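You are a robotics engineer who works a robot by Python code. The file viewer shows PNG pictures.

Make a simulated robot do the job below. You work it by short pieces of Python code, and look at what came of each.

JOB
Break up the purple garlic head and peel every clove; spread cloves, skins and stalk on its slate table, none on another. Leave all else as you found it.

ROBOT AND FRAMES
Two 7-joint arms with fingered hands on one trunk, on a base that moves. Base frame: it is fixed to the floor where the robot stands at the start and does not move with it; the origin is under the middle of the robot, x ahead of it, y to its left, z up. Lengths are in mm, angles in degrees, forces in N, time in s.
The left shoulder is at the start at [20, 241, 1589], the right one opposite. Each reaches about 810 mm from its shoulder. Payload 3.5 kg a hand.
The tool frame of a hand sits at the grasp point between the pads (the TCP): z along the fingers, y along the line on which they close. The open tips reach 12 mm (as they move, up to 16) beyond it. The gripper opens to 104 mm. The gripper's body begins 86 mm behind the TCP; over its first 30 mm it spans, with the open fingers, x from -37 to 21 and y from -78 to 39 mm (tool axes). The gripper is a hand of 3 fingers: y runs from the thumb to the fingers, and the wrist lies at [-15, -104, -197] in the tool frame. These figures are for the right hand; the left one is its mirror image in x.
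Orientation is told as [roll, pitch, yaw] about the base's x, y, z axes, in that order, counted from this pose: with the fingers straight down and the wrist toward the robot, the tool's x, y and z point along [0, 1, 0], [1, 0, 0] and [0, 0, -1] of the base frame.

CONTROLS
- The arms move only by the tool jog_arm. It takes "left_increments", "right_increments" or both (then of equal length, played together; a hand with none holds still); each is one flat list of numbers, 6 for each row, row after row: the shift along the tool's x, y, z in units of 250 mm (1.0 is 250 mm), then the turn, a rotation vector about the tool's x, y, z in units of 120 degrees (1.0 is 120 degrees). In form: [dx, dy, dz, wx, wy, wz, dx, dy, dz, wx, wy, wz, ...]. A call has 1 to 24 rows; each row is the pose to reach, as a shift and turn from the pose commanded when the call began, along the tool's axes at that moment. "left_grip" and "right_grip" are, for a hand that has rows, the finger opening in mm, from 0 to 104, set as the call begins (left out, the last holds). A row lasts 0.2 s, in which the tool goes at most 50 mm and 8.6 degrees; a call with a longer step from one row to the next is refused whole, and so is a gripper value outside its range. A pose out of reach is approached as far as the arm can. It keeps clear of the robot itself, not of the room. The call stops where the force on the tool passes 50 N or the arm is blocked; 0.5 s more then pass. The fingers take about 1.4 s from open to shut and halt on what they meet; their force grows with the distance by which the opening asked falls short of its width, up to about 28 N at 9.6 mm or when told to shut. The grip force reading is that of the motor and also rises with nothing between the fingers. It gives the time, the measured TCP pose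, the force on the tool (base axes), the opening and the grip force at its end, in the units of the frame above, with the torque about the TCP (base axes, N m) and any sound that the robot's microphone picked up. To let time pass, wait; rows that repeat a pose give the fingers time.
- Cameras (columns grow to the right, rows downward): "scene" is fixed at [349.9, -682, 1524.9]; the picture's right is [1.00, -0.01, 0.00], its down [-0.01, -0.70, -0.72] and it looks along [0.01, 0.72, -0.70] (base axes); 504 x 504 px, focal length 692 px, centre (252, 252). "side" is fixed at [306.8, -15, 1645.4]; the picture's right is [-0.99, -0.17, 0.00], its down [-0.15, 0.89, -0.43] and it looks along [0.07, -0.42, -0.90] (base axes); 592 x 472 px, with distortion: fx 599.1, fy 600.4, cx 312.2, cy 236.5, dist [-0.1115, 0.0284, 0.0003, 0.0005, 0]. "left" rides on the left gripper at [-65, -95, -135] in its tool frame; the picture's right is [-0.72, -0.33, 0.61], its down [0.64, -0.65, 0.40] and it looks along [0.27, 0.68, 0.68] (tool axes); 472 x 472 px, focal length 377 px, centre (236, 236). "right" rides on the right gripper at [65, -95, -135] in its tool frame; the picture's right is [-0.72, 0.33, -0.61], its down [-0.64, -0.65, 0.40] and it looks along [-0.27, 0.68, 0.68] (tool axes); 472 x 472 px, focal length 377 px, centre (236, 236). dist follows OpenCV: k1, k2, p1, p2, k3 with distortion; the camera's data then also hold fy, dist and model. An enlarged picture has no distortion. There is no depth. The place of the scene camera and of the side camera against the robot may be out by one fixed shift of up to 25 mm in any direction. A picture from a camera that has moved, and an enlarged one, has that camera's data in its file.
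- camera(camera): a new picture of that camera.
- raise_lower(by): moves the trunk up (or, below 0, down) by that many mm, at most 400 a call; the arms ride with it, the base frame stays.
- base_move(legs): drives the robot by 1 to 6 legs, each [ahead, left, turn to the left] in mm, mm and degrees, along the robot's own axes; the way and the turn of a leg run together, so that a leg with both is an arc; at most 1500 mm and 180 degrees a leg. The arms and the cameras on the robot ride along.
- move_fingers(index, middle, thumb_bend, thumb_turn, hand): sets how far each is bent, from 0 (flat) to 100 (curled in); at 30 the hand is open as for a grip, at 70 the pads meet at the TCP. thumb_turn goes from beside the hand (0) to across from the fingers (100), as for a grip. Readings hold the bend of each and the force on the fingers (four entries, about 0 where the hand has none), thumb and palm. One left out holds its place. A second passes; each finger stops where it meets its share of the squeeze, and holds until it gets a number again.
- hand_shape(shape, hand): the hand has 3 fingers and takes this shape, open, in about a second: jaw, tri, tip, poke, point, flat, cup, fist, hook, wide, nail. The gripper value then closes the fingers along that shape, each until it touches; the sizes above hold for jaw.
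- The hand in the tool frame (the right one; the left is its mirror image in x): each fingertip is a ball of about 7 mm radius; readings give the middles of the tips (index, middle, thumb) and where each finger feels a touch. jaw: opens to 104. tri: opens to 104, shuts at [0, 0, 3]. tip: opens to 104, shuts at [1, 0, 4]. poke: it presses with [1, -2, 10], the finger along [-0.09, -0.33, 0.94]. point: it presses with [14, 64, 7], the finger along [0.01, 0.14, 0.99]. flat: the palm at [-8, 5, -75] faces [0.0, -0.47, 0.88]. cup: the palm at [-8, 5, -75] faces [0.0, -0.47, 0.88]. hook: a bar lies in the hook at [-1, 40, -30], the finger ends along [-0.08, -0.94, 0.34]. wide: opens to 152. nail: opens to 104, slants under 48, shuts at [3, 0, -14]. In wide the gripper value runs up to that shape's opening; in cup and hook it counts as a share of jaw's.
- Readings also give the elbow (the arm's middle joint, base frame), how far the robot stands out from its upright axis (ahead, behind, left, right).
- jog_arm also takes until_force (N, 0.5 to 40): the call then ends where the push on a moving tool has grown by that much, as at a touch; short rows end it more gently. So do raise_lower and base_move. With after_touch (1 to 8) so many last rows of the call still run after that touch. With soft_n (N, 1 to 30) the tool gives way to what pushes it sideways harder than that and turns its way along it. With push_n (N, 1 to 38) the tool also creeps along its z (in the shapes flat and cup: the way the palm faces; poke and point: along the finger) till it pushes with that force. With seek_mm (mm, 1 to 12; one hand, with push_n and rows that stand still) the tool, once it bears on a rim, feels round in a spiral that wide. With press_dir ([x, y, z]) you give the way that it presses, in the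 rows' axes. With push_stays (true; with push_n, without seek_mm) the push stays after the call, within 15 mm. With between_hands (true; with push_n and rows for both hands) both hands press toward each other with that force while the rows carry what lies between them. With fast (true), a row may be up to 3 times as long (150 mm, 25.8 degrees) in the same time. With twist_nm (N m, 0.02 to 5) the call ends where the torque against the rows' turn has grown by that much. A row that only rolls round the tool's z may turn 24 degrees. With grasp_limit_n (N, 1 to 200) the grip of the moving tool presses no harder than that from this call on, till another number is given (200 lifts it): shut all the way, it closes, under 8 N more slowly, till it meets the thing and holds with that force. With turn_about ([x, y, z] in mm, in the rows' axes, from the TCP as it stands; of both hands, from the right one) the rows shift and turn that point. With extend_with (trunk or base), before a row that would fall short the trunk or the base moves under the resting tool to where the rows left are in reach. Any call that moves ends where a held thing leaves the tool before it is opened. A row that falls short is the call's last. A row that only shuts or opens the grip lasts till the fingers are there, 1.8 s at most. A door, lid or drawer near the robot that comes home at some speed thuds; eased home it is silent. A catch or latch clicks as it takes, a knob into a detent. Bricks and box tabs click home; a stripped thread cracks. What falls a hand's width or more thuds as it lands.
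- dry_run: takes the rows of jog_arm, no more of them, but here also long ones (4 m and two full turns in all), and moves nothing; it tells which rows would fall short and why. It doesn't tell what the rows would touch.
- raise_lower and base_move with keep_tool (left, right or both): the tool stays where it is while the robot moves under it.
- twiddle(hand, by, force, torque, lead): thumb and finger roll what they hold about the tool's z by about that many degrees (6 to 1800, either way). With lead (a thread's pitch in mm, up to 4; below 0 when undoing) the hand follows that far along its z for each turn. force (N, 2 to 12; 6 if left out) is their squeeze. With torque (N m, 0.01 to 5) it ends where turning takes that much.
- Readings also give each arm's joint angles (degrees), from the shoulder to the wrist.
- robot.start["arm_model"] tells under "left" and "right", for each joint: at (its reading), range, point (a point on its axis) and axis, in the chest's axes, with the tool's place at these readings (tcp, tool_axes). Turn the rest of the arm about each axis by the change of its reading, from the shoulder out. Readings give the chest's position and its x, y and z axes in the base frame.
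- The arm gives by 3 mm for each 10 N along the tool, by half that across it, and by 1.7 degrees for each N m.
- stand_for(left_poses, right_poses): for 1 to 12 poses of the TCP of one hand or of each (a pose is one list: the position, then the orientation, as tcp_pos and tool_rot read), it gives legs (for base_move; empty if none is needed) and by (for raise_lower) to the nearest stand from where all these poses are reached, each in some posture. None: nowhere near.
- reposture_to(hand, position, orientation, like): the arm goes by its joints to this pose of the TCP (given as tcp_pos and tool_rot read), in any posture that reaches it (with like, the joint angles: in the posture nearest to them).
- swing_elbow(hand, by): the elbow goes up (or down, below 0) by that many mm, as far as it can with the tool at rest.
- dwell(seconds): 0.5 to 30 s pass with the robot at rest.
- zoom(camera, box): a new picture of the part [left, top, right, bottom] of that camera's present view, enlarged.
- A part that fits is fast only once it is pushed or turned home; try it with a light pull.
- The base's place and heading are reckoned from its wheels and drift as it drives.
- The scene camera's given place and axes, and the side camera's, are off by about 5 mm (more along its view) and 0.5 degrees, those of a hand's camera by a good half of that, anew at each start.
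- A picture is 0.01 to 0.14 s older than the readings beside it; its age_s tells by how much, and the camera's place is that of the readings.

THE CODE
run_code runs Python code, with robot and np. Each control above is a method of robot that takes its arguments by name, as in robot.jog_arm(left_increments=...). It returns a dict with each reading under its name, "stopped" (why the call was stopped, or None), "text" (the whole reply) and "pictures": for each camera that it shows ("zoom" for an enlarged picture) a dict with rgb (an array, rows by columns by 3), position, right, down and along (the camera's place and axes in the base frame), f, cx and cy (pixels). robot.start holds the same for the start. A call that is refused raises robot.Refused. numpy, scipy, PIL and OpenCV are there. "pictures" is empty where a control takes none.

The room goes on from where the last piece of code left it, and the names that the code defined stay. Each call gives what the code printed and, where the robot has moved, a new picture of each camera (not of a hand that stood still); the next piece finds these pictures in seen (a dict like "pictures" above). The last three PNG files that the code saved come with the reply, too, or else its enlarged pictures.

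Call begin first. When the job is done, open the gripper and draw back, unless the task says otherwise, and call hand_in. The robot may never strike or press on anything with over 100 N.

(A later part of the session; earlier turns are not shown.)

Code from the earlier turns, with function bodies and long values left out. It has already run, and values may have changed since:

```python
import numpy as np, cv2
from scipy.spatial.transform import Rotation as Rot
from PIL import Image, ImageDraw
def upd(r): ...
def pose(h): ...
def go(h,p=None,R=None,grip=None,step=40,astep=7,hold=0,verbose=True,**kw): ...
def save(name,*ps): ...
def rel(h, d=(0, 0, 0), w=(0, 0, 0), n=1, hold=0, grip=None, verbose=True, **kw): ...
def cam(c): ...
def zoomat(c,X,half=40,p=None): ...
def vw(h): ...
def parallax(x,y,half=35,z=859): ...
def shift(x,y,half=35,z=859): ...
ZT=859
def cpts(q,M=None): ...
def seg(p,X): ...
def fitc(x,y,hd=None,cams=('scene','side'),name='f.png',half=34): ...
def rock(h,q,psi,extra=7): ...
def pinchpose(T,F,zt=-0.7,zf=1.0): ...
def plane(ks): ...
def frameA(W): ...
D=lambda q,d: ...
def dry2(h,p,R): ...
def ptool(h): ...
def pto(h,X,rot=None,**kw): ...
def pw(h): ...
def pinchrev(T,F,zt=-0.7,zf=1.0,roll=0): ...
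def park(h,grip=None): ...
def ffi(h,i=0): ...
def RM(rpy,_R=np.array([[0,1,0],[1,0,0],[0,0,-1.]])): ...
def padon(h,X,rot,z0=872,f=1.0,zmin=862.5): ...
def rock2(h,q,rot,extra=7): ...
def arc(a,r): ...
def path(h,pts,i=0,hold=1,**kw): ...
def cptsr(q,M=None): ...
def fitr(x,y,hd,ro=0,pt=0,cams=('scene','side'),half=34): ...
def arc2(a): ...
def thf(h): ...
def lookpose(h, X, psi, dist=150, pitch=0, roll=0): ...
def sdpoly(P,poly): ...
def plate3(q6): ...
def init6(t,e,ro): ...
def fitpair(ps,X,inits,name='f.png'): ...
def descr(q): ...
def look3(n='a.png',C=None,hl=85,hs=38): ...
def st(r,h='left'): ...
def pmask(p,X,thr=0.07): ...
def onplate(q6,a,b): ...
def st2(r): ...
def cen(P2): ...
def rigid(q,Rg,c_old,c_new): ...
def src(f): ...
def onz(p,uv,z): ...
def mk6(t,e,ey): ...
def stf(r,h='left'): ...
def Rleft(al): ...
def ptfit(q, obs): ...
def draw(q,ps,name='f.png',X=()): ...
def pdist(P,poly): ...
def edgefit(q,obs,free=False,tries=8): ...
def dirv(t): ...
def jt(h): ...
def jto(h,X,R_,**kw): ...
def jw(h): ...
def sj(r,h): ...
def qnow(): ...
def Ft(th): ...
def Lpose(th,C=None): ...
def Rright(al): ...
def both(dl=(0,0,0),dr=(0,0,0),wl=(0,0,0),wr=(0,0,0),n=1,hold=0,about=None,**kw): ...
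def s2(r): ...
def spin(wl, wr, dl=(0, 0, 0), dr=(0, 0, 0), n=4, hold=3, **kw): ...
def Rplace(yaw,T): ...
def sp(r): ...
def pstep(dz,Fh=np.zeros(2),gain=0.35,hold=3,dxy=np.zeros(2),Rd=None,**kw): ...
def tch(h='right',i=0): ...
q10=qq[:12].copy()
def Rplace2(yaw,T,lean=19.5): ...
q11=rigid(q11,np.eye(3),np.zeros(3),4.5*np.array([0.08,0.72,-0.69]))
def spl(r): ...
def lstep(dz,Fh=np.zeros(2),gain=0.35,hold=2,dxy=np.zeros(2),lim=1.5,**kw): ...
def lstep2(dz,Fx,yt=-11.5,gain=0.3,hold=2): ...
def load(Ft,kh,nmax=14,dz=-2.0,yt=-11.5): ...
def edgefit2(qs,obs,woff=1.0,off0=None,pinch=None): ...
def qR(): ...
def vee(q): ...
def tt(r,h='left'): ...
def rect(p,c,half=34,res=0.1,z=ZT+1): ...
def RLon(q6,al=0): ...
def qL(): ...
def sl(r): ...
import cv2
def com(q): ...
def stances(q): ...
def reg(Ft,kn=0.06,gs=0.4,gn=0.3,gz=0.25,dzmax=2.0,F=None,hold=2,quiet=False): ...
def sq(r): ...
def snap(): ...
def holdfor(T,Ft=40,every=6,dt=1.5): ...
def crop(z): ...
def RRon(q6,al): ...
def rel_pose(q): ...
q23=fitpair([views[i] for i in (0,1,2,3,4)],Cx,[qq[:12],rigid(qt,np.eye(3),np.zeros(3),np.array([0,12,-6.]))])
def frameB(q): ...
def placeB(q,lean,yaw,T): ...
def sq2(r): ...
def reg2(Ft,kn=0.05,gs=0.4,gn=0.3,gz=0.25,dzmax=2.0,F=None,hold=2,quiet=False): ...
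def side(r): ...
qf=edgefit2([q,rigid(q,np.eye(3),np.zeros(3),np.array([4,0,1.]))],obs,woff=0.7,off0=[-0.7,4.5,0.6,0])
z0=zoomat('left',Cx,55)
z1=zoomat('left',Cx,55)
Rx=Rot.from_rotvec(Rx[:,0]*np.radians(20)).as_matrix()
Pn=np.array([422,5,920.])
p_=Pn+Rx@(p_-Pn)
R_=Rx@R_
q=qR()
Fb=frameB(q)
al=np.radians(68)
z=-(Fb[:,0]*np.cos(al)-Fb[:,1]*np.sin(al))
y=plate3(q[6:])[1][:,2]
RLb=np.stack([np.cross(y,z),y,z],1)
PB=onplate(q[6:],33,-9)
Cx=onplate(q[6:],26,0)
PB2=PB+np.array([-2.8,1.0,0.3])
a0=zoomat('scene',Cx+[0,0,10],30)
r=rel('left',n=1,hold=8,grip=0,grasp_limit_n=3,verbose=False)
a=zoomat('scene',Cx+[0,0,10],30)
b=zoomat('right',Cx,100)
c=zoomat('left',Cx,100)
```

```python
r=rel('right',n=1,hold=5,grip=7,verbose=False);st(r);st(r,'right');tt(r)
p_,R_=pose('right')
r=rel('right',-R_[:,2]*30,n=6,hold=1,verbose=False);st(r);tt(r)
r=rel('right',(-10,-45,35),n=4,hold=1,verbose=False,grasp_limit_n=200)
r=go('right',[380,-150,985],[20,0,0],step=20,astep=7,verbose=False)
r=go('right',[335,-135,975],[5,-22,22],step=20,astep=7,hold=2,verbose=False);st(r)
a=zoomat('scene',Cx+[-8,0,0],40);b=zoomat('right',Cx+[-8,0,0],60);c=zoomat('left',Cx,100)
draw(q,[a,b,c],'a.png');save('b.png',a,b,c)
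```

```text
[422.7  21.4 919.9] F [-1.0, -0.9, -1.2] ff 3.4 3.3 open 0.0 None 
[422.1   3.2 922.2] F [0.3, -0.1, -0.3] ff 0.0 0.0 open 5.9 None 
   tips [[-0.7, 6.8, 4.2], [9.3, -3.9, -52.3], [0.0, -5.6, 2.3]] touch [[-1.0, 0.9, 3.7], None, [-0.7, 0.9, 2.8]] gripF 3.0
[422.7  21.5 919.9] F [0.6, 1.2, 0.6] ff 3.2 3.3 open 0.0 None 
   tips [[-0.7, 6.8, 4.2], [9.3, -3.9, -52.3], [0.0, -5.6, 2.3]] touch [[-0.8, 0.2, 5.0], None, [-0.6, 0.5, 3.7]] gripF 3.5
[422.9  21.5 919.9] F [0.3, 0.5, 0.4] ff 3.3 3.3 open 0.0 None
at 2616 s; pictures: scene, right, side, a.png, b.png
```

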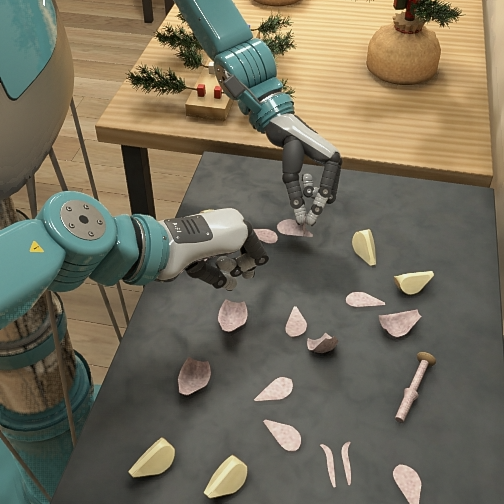

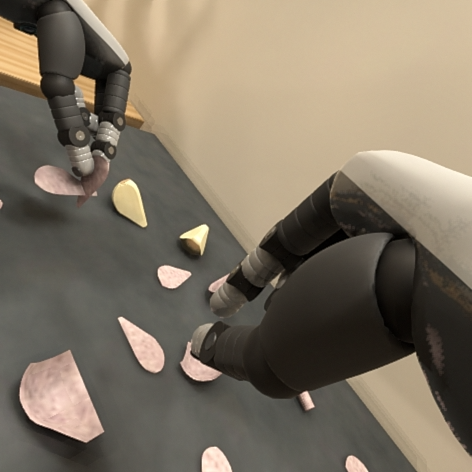

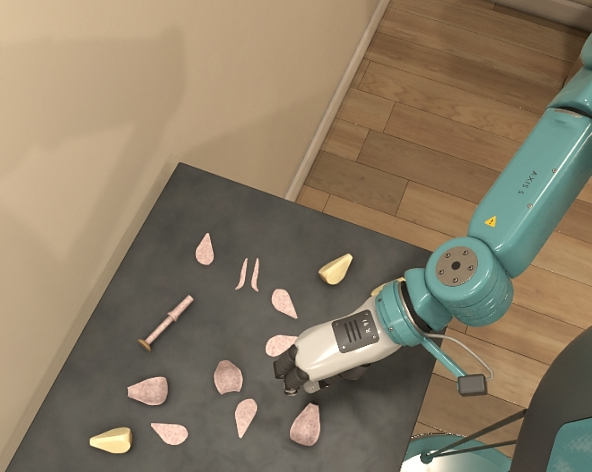

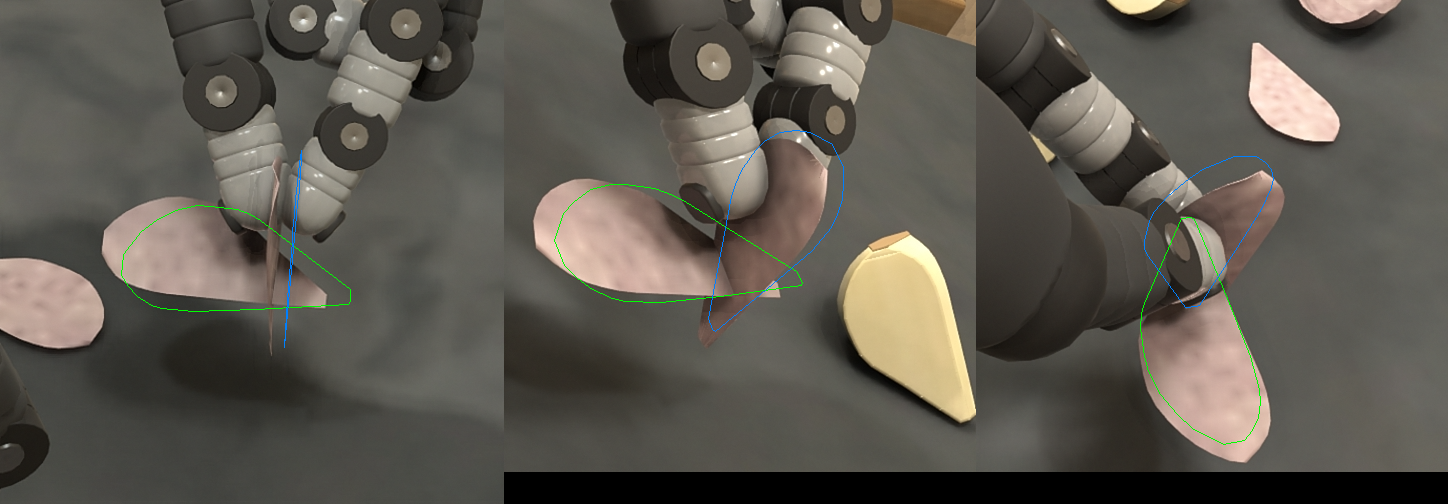

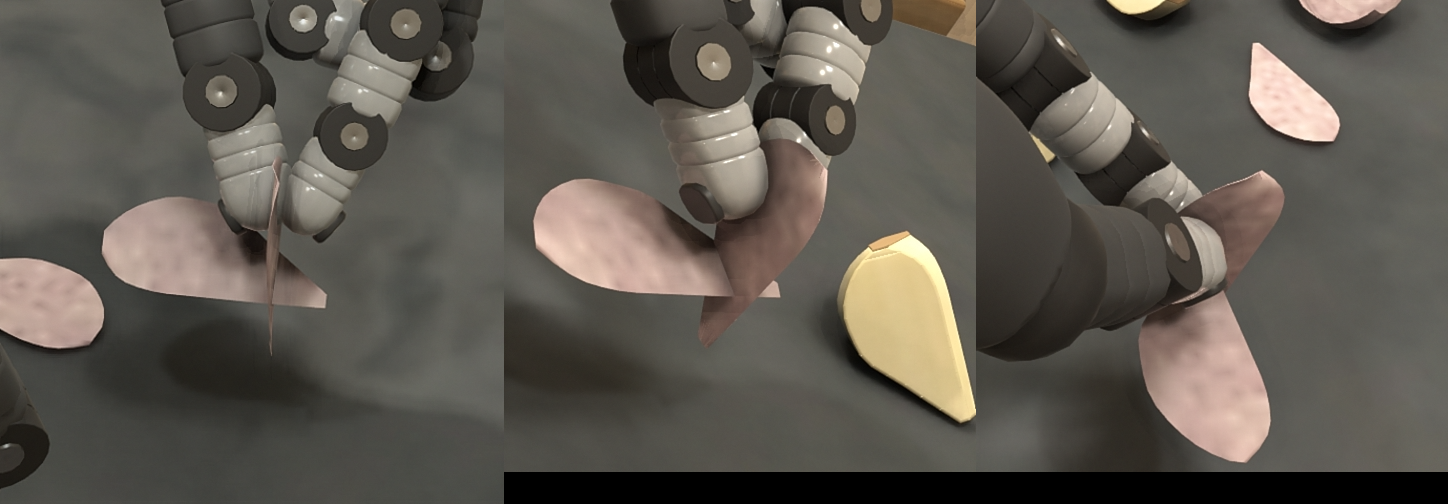

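```python
obs=[(0,a,[(215,200),(185,196),(150,199),(120,212),(104,231),(102,252),(115,275),(135,289),(170,295),(260,303),(325,308),(326,295),(300,272)]),
(1,a,[(271,355),(266,290),(270,220),(275,162),(280,230),(276,290)]),
(0,b,[(150,200),(115,184),(80,179),(55,186),(35,205),(29,235),(45,262),(75,283),(110,292),(180,295),(276,297),(273,283)]),
(1,b,[(195,338),(204,348),(240,310),(290,262),(315,225),(324,190),(322,168),(300,145),(272,139),(213,230),(202,305)]),
(1,c,[(210,205),(250,186),(286,171),(303,182),(308,200),(298,225),(270,260),(252,288)]),
(0,c,[(250,295),(275,345),(294,400),(290,435),(270,462),(240,457),(205,432),(175,390),(163,340),(168,318)])]
out=[]
for base in (q23,q11):
    q0=rigid(base,plate3(q[6:])[1]@plate3(base[6:12])[1].T,base[6:9],q[6:9]+[-3,0,0])
    qf=edgefit2([q0],obs,woff=0.7,off0=[-0.8,3.9,-1,0]);out.append(qf);print('pinch in B',plate3(qf[6:])[1].T@(pw('left')-qf[6:9]))
draw(out[0],[a,b,c],'a.png');draw(out[1],[a,b,c],'b.png')
pL7,RL7=pose('left');q7=out[1].copy()
Rg=Rot.from_euler('z',78,degrees=True).as_matrix()@plate3(q10[6:])[1]@plate3(q7[6:])[1].T
C0=onplate(q7[6:],14.6,0);C1=np.array([437,22,864.9+7])
p_,R_=C1+Rg@(pL7-C0),Rg@RL7
print(p_,Rot.from_matrix(R_@RM([0,0,0]).T).as_euler('xyz',degrees=True));dry2('left',p_-[0,0,7],R_);descr(rigid(q7,Rg,C0,C1))
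```

```text
rms 1.1 [-0.6  2.5 -0.7  0.7]
pinch in B [ 33.  -10.5   1.5]
rms 1.13 [-0.2  2.5 -1.3  0.5]
pinch in B [ 33.7 -10.3  -0. ]
[434.7   5.5 889.9] [ 26.2  -3.9 -11.2]
left [435.   5. 883.]  every row is in reach
P tip [449.2  18.3 870.8] ex [-0.95, 0.25, 0.2] ey [-0.18, 0.09, -0.98] n [-0.26, -0.97, -0.04] zmin 867.4 zmax 892.9 cross at 12.7 [437.1  21.5 873.3] seam in plate [0.03, -1.0, -0.0]
Q tip [439.8  35.8 867.9] ex [-0.19, -0.94, 0.28] ey [-0.22, -0.23, -0.95] n [0.96, -0.24, -0.17] zmin 867.0 zmax 892.5 cross at 15.0 [436.9  21.6 872. ] seam in plate [0.32, -0.95, 0.0]
seam dir [0.15, -0.08, 0.99] angle 89.49094747400783
at 2616 s; pictures: scene, side, a.png, b.png
```

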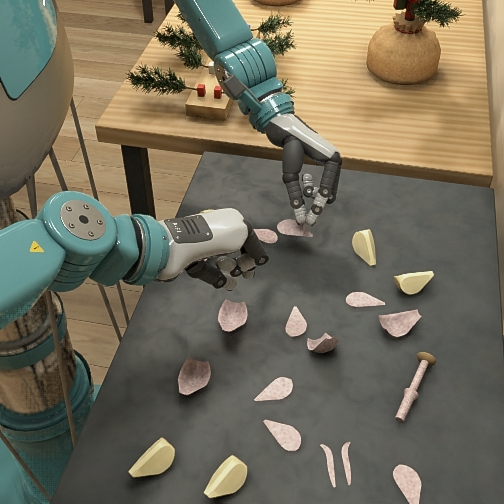

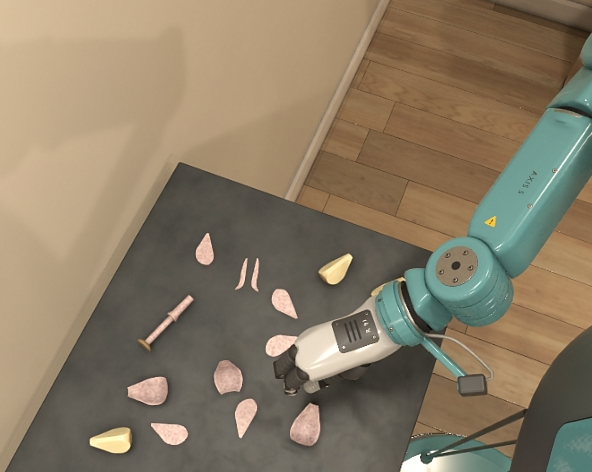

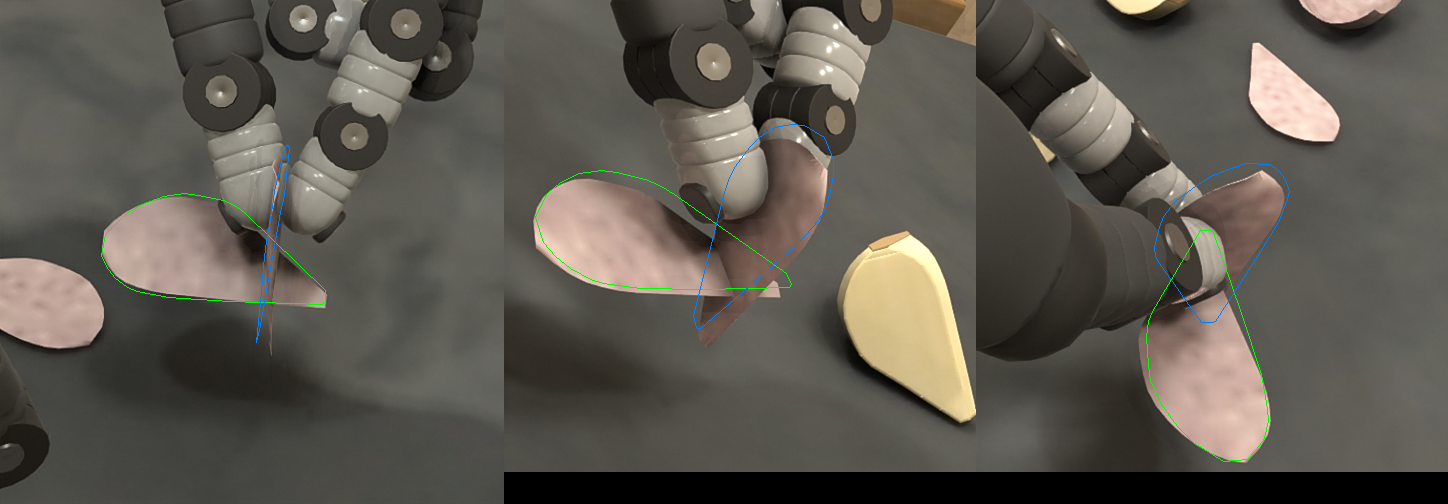

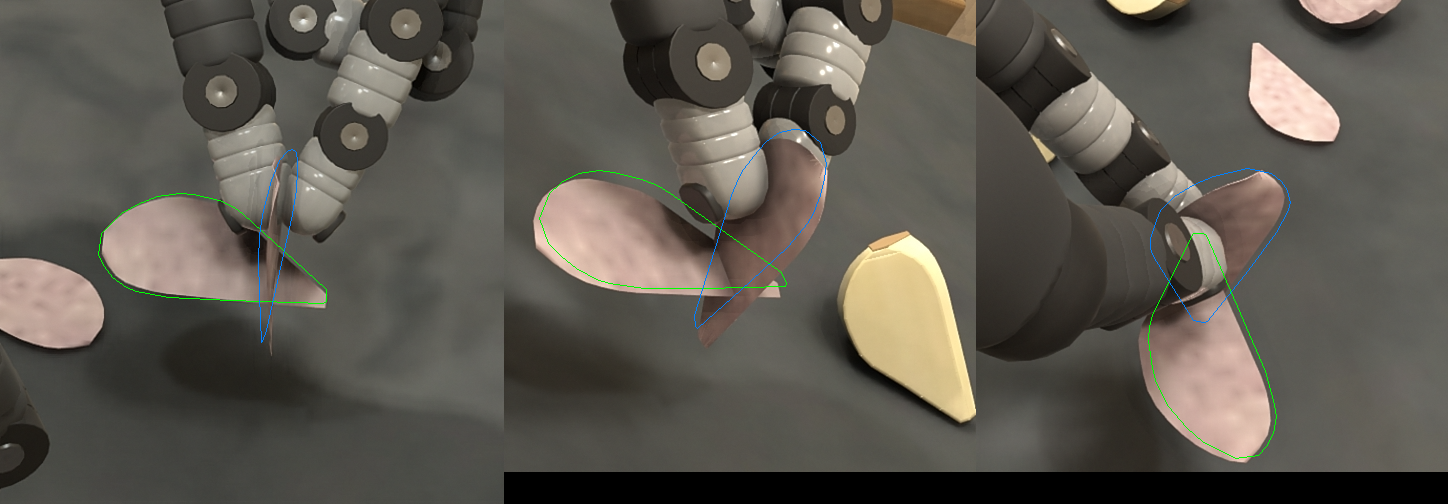

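```python
r=go('right',[300,-270,1000],[0,-5,28],step=25,hold=1,verbose=False)
r=go('left',p_+[0,8,22],R_,step=5,astep=5,hold=1,verbose=False);st(r);print([l for l in r['text'].split('\n') if 'short' in l])
r=go('left',p_+[0,8,0],R_,step=4,astep=5,hold=1,verbose=False);st(r);print([l for l in r['text'].split('\n') if 'short' in l])
r=rel('left',(0,0,-9),n=18,until_force=1.6,verbose=False);st(r);print([l for l in r['text'].split('\n') if 'short' in l])
q=qL();descr(q);Cx=np.array([425,22,872.])
a=zoomat('scene',Cx,36);b=zoomat('right',Cx,45);c=zoomat('left',Cx,100)
draw(q,[a,b,c],'a.png')
```

```text
[435.2  14.9 909.1] F [-0.3, -0.2, 0.0] ff 3.2 3.2 open 0.0 None 
[]
[436.1  13.4 885.5] F [-0.5, 0.3, -0.2] ff 3.1 3.1 open 0.0 None 
[]
[436.3  13.9 880.6] F [-0.4, -0.2, 0.7] ff 3.3 3.4 open 0.0 None stopped in row 14 (left hand): the force on the tool changed
[]
P tip [449.7  25.9 864.4] ex [-0.95, 0.24, 0.2] ey [-0.19, 0.09, -0.98] n [-0.26, -0.97, -0.04] zmin 861.2 zmax 886.7 cross at 12.7 [437.6  29.  867. ] seam in plate [0.03, -1.0, -0.0]
Q tip [440.2  43.3 861.6] ex [-0.19, -0.94, 0.28] ey [-0.23, -0.23, -0.95] n [0.96, -0.24, -0.17] zmin 860.7 zmax 886.2 cross at 15.0 [437.4  29.2 865.7] seam in plate [0.32, -0.95, -0.0]
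seam dir [0.16, -0.08, 0.98] angle 89.49094747400783
at 2626 s; pictures: scene, right, left, side, a.png
```

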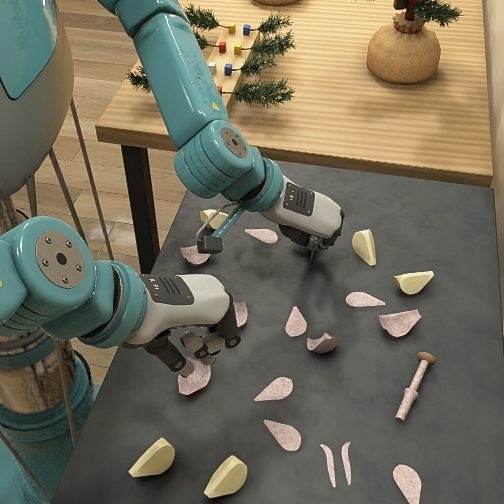

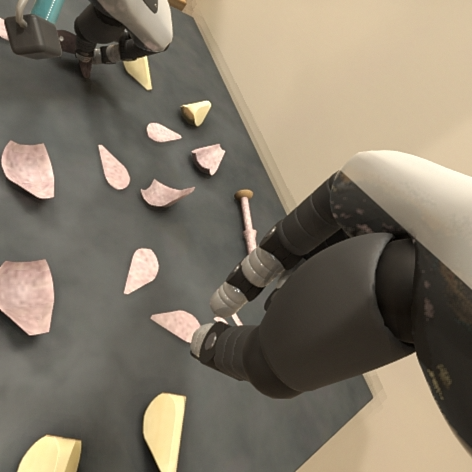

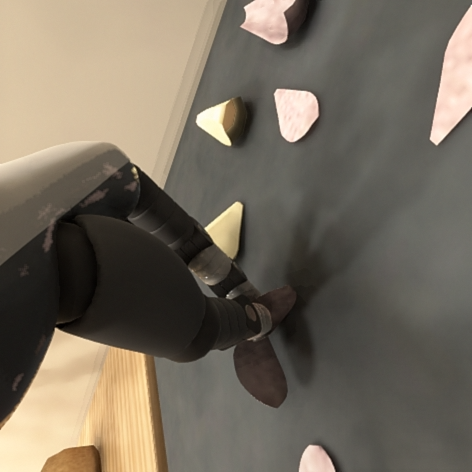

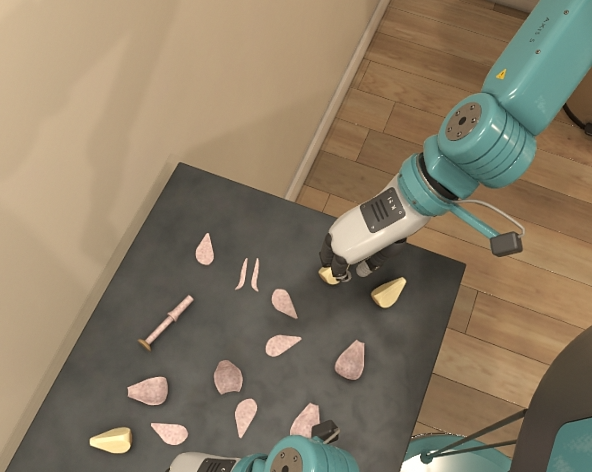

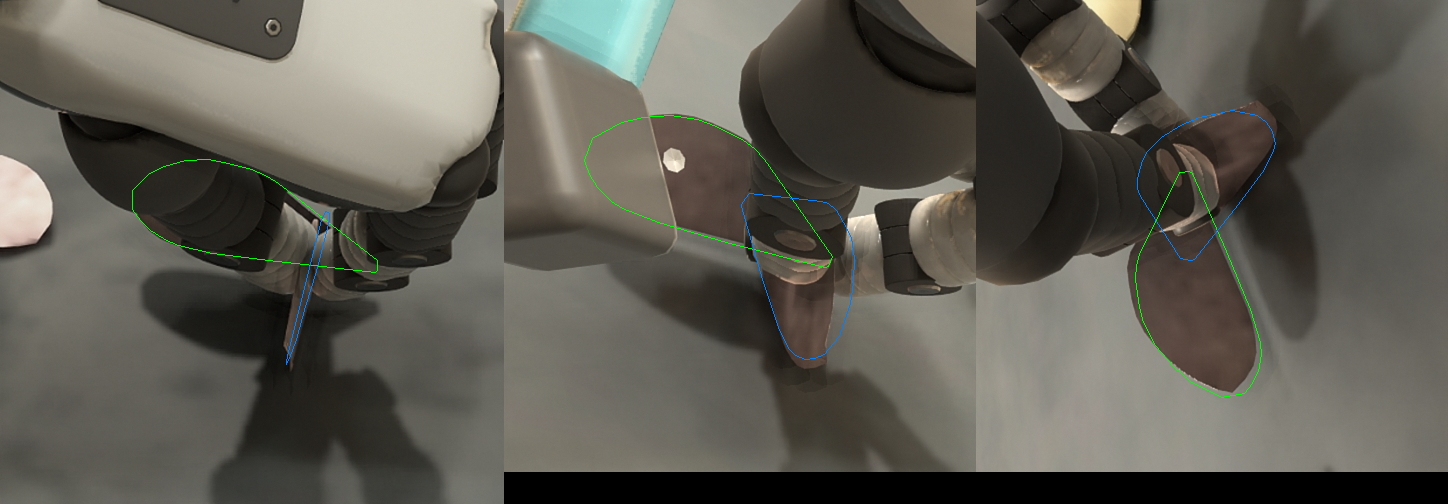

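```python
r=rel('left',n=1,hold=8,grip=12,verbose=False);st(r)
p_,R_=pose('left')
r=rel('left',-R_[:,2]*28+np.array([0,4,6]),n=6,hold=1,verbose=False);st(r)
r=rel('left',(0,20,40),n=3,verbose=False,grasp_limit_n=200)
r=go('left',[400,170,1010],[0,-5,-50],step=25,hold=2,verbose=False)
a=zoomat('scene',Cx,36);b=zoomat('right',Cx,42);c=zoomat('left',Cx,55)
q25=fitpair([a,b,c],Cx,[q]);print(rel_pose(q25),vee(q25[:12])[2]);save('b.png',a,b,c)
```

```text
[435.5  14.5 880. ] F [-0.5, -0.6, 0.4] ff 0.0 0.0 open 11.2 None 
[431.5   6.6 911.1] F [0.3, 0.0, 0.1] ff 0.0 0.0 open 11.2 None 
rms 0.55 offs [-0.2  0.1 -0.9 -0.3]
P tip [449.1  26.3 866.5] ex [-0.98, 0.18, 0.11] ey [-0.09, 0.08, -0.99] n [-0.18, -0.98, -0.06] zmin 860.0 zmax 885.6 cross at 11.6 [437.8  28.3 867.8] seam in plate [0.27, -0.96, 0.0]
Q tip [441.5  42.1 862. ] ex [-0.23, -0.94, 0.24] ey [0.11, -0.27, -0.96] n [0.97, -0.19, 0.17] zmin 860.1 zmax 885.3 cross at 14.6 [438.2  28.4 865.5] seam in plate [0.31, -0.95, -0.0]
seam dir [-0.18, -0.03, 0.98] angle 89.78846014503802
(array([  9.8,   6.6, -13.9]), [[0.08, -0.26, -0.96], [-0.29, 0.92, -0.27], [0.95, 0.31, -0.0]]) 50.58650182384529
at 2634 s; pictures: scene, left, side, f.png, b.png
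```

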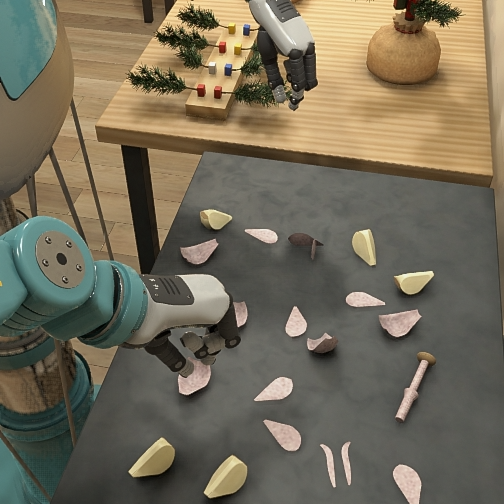

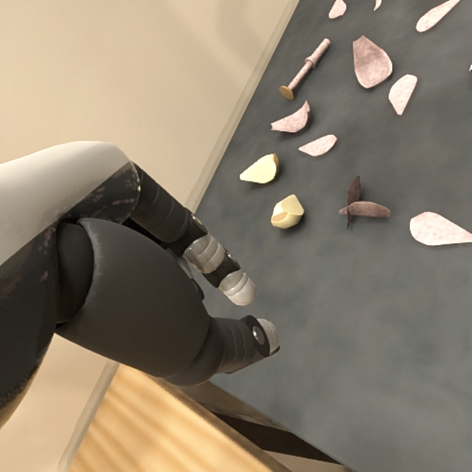

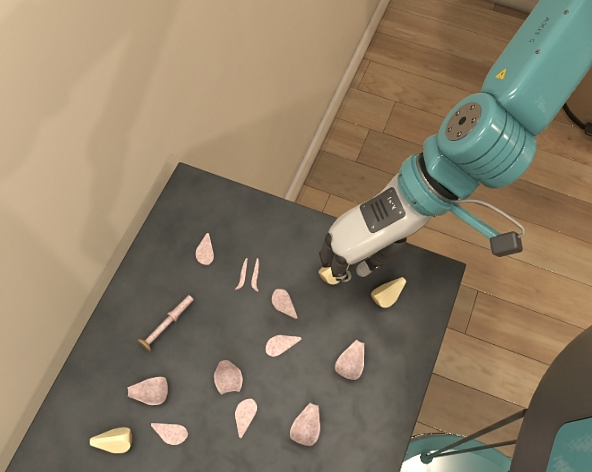

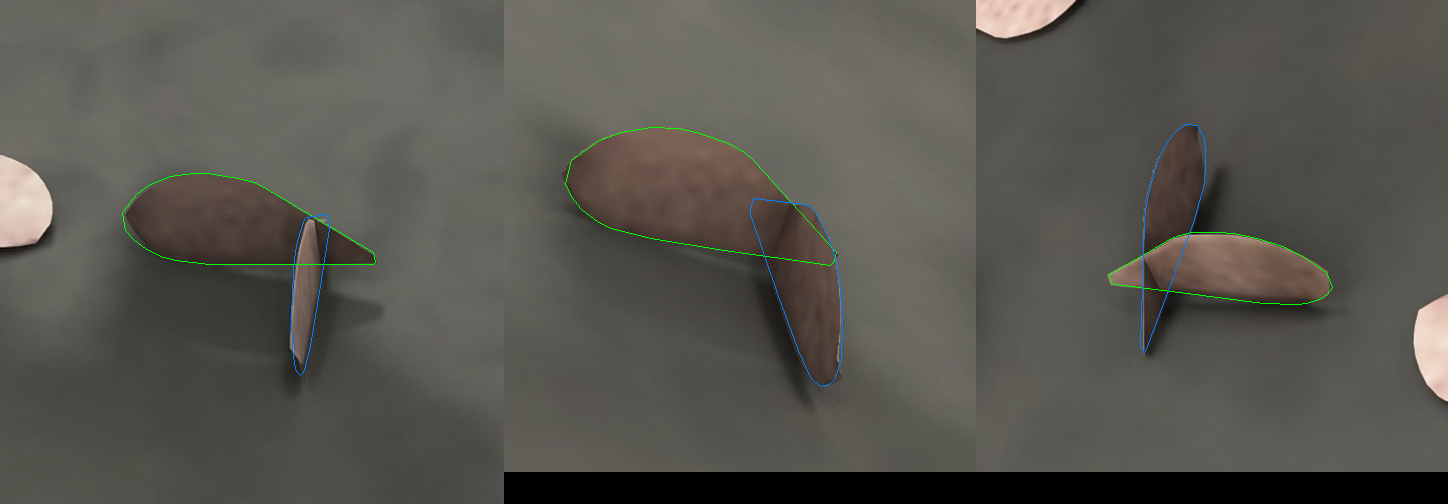

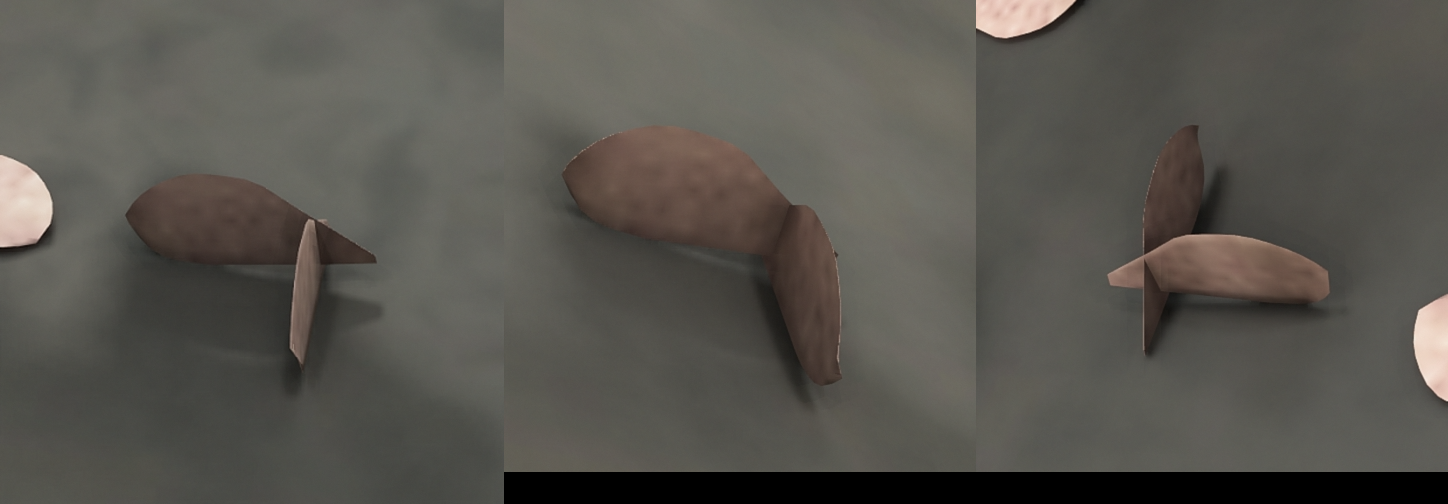

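```python
print({k:robot.start[k] for k in robot.start if 'tcp' in k or 'tool_rot' in k})
r=go('left',[370,150,1060],[0,0,-25],step=25,hold=1,verbose=False,grasp_limit_n=200)
r=go('right',[290,-330,1060],[0,0,15],step=25,hold=1,verbose=False,grasp_limit_n=200)
for h in ('left','right'):
    r=upd(robot.hand_shape(shape='jaw',hand=h))
    r=rel(h,n=1,hold=7,grip=104,verbose=False)
r=upd(robot.raise_lower(by=160));print(r['stopped'],r['left_tcp_pos'],r['right_tcp_pos'],r['left_opening'],r['right_opening'])
```

```text
{'left_tcp_pos': [281.4, -39.5, 1110.8], 'left_tool_rot': [-0.1, 0.0, 0.0], 'right_tcp_pos': [282.9, -427.6, 1122.5], 'right_tool_rot': [0.0, -0.1, 0.1]}
None [370.6, 149.0, 1218.3] [289.4, -330.0, 1219.0] 97.4 96.1
at 2645 s; pictures: scene, right, left, side
```

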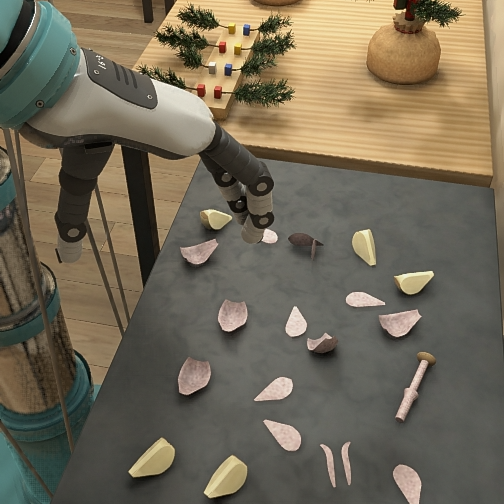

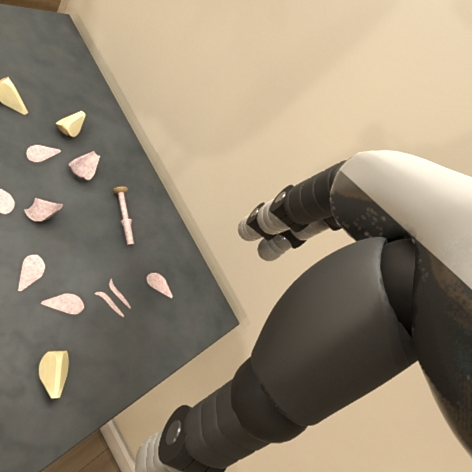

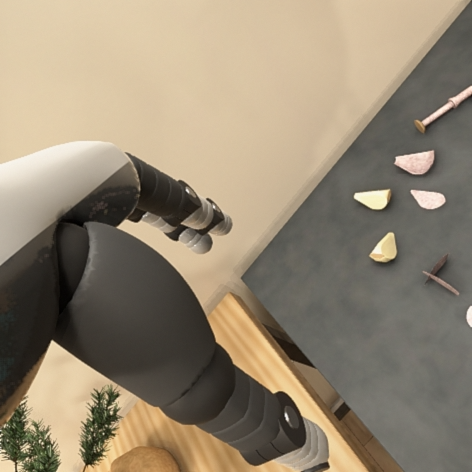

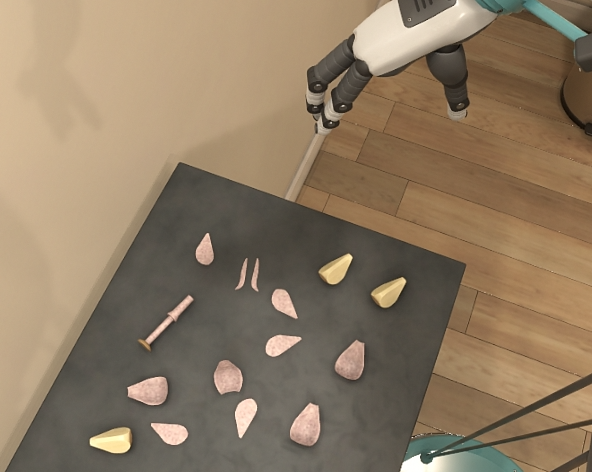

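```python
r=go('right',[270,-430,1200],[0,0,0],step=25,hold=1,verbose=False)
r=upd(robot.dwell(seconds=3))
pts=[(300,75),(245,-300),(322,-322),(508,20),(561,-47),(278,5),(325,-110),(435,-150),(533,-115),(282,-200),(430,18),(535,-210)]
ims=[cv2.resize(zoomat('scene',np.array([x,y,ZT+8.]),48 if x==535 else 30)['rgb'],(330,330),interpolation=cv2.INTER_AREA) for x,y in pts]
Image.fromarray(np.vstack([np.hstack(ims[i:i+4]) for i in (0,4,8)])).save('a.png')
save('b.png',robot.start['pictures']['scene']['rgb'],cam('scene'))
save('c.png',robot.start['pictures']['side']['rgb'],cam('side'))
```

```text
at 2654 s; pictures: scene, right, side, a.png, b.png, c.png
```

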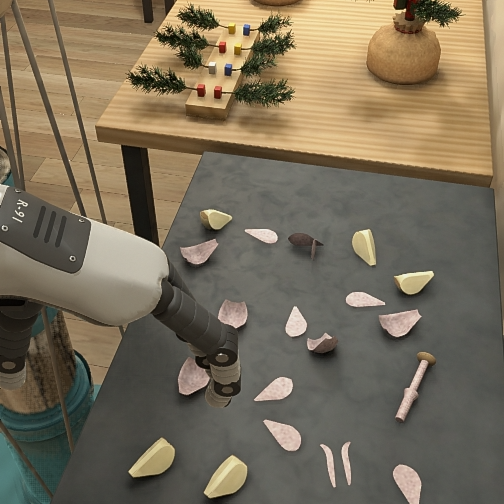

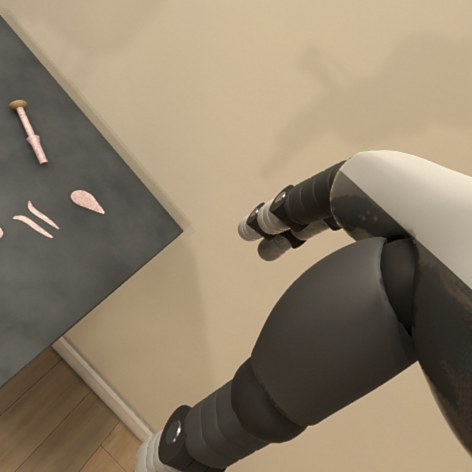

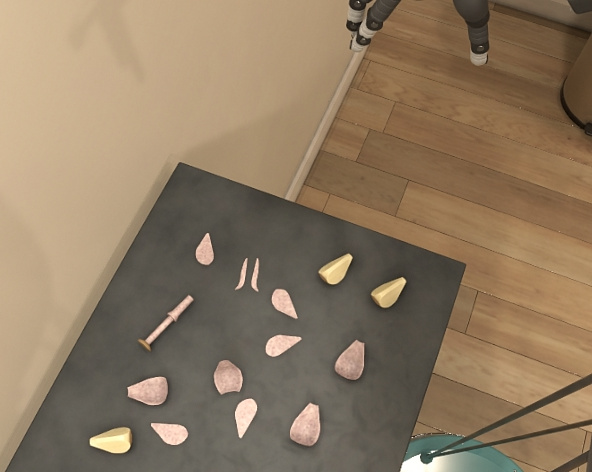

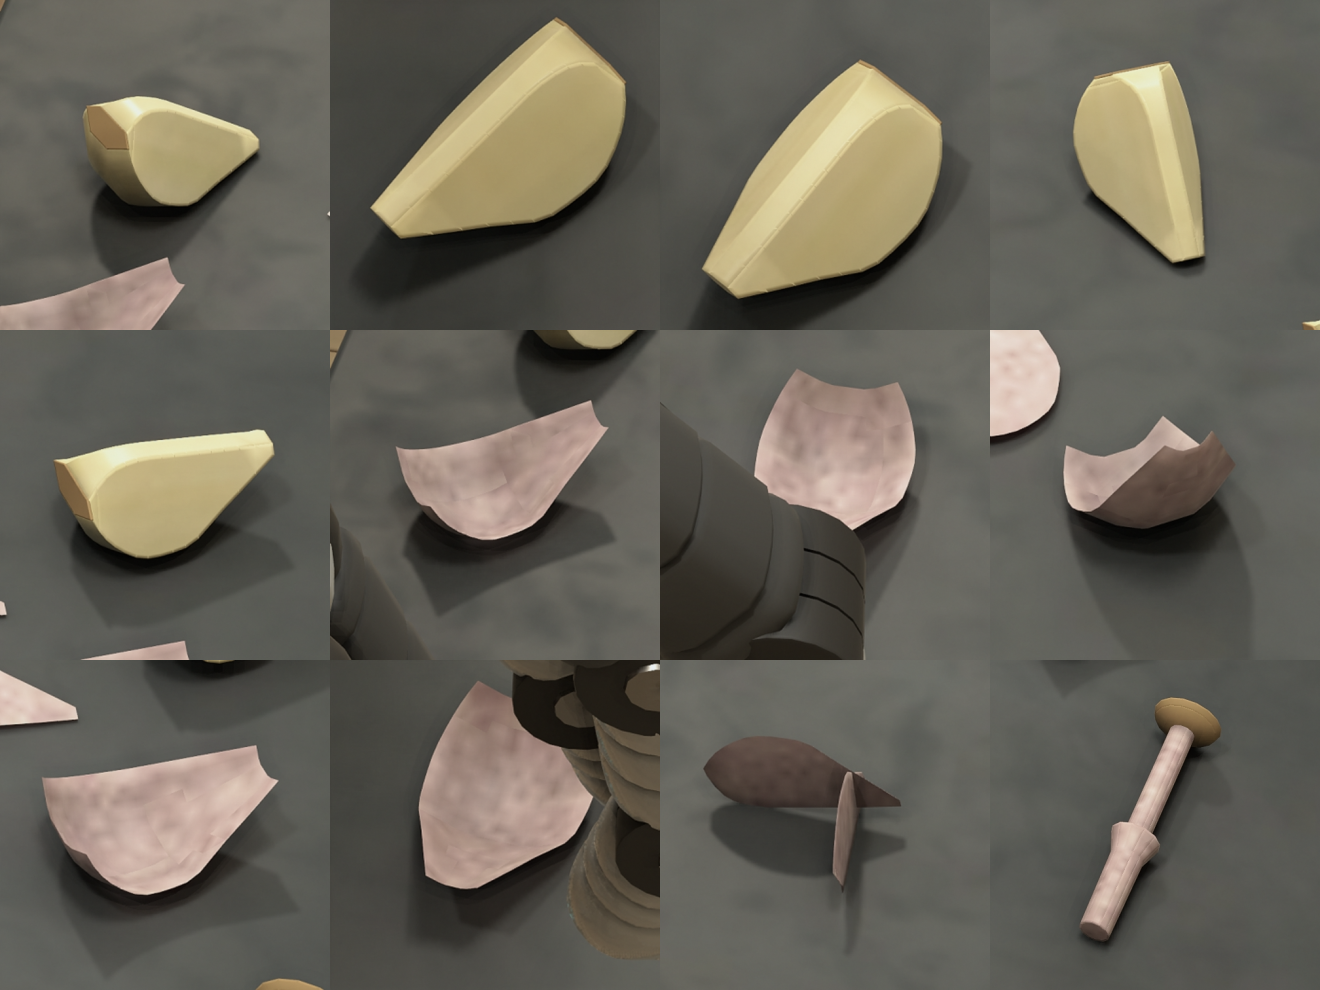

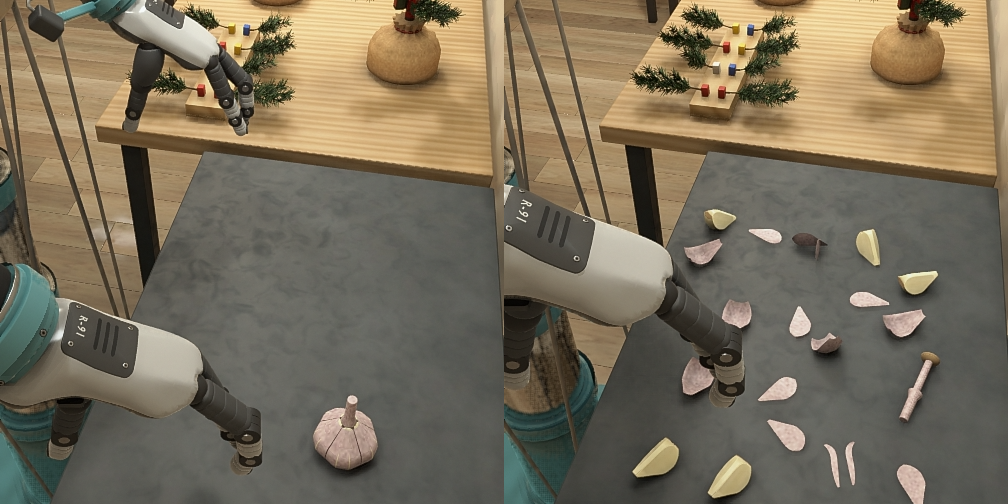

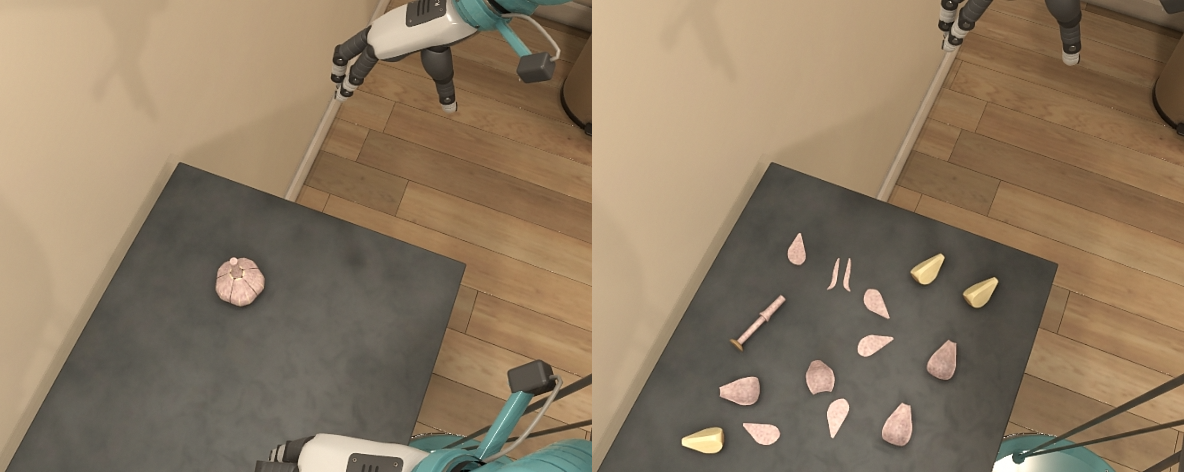

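Request:
hand_in()

```text
Handed in.
```

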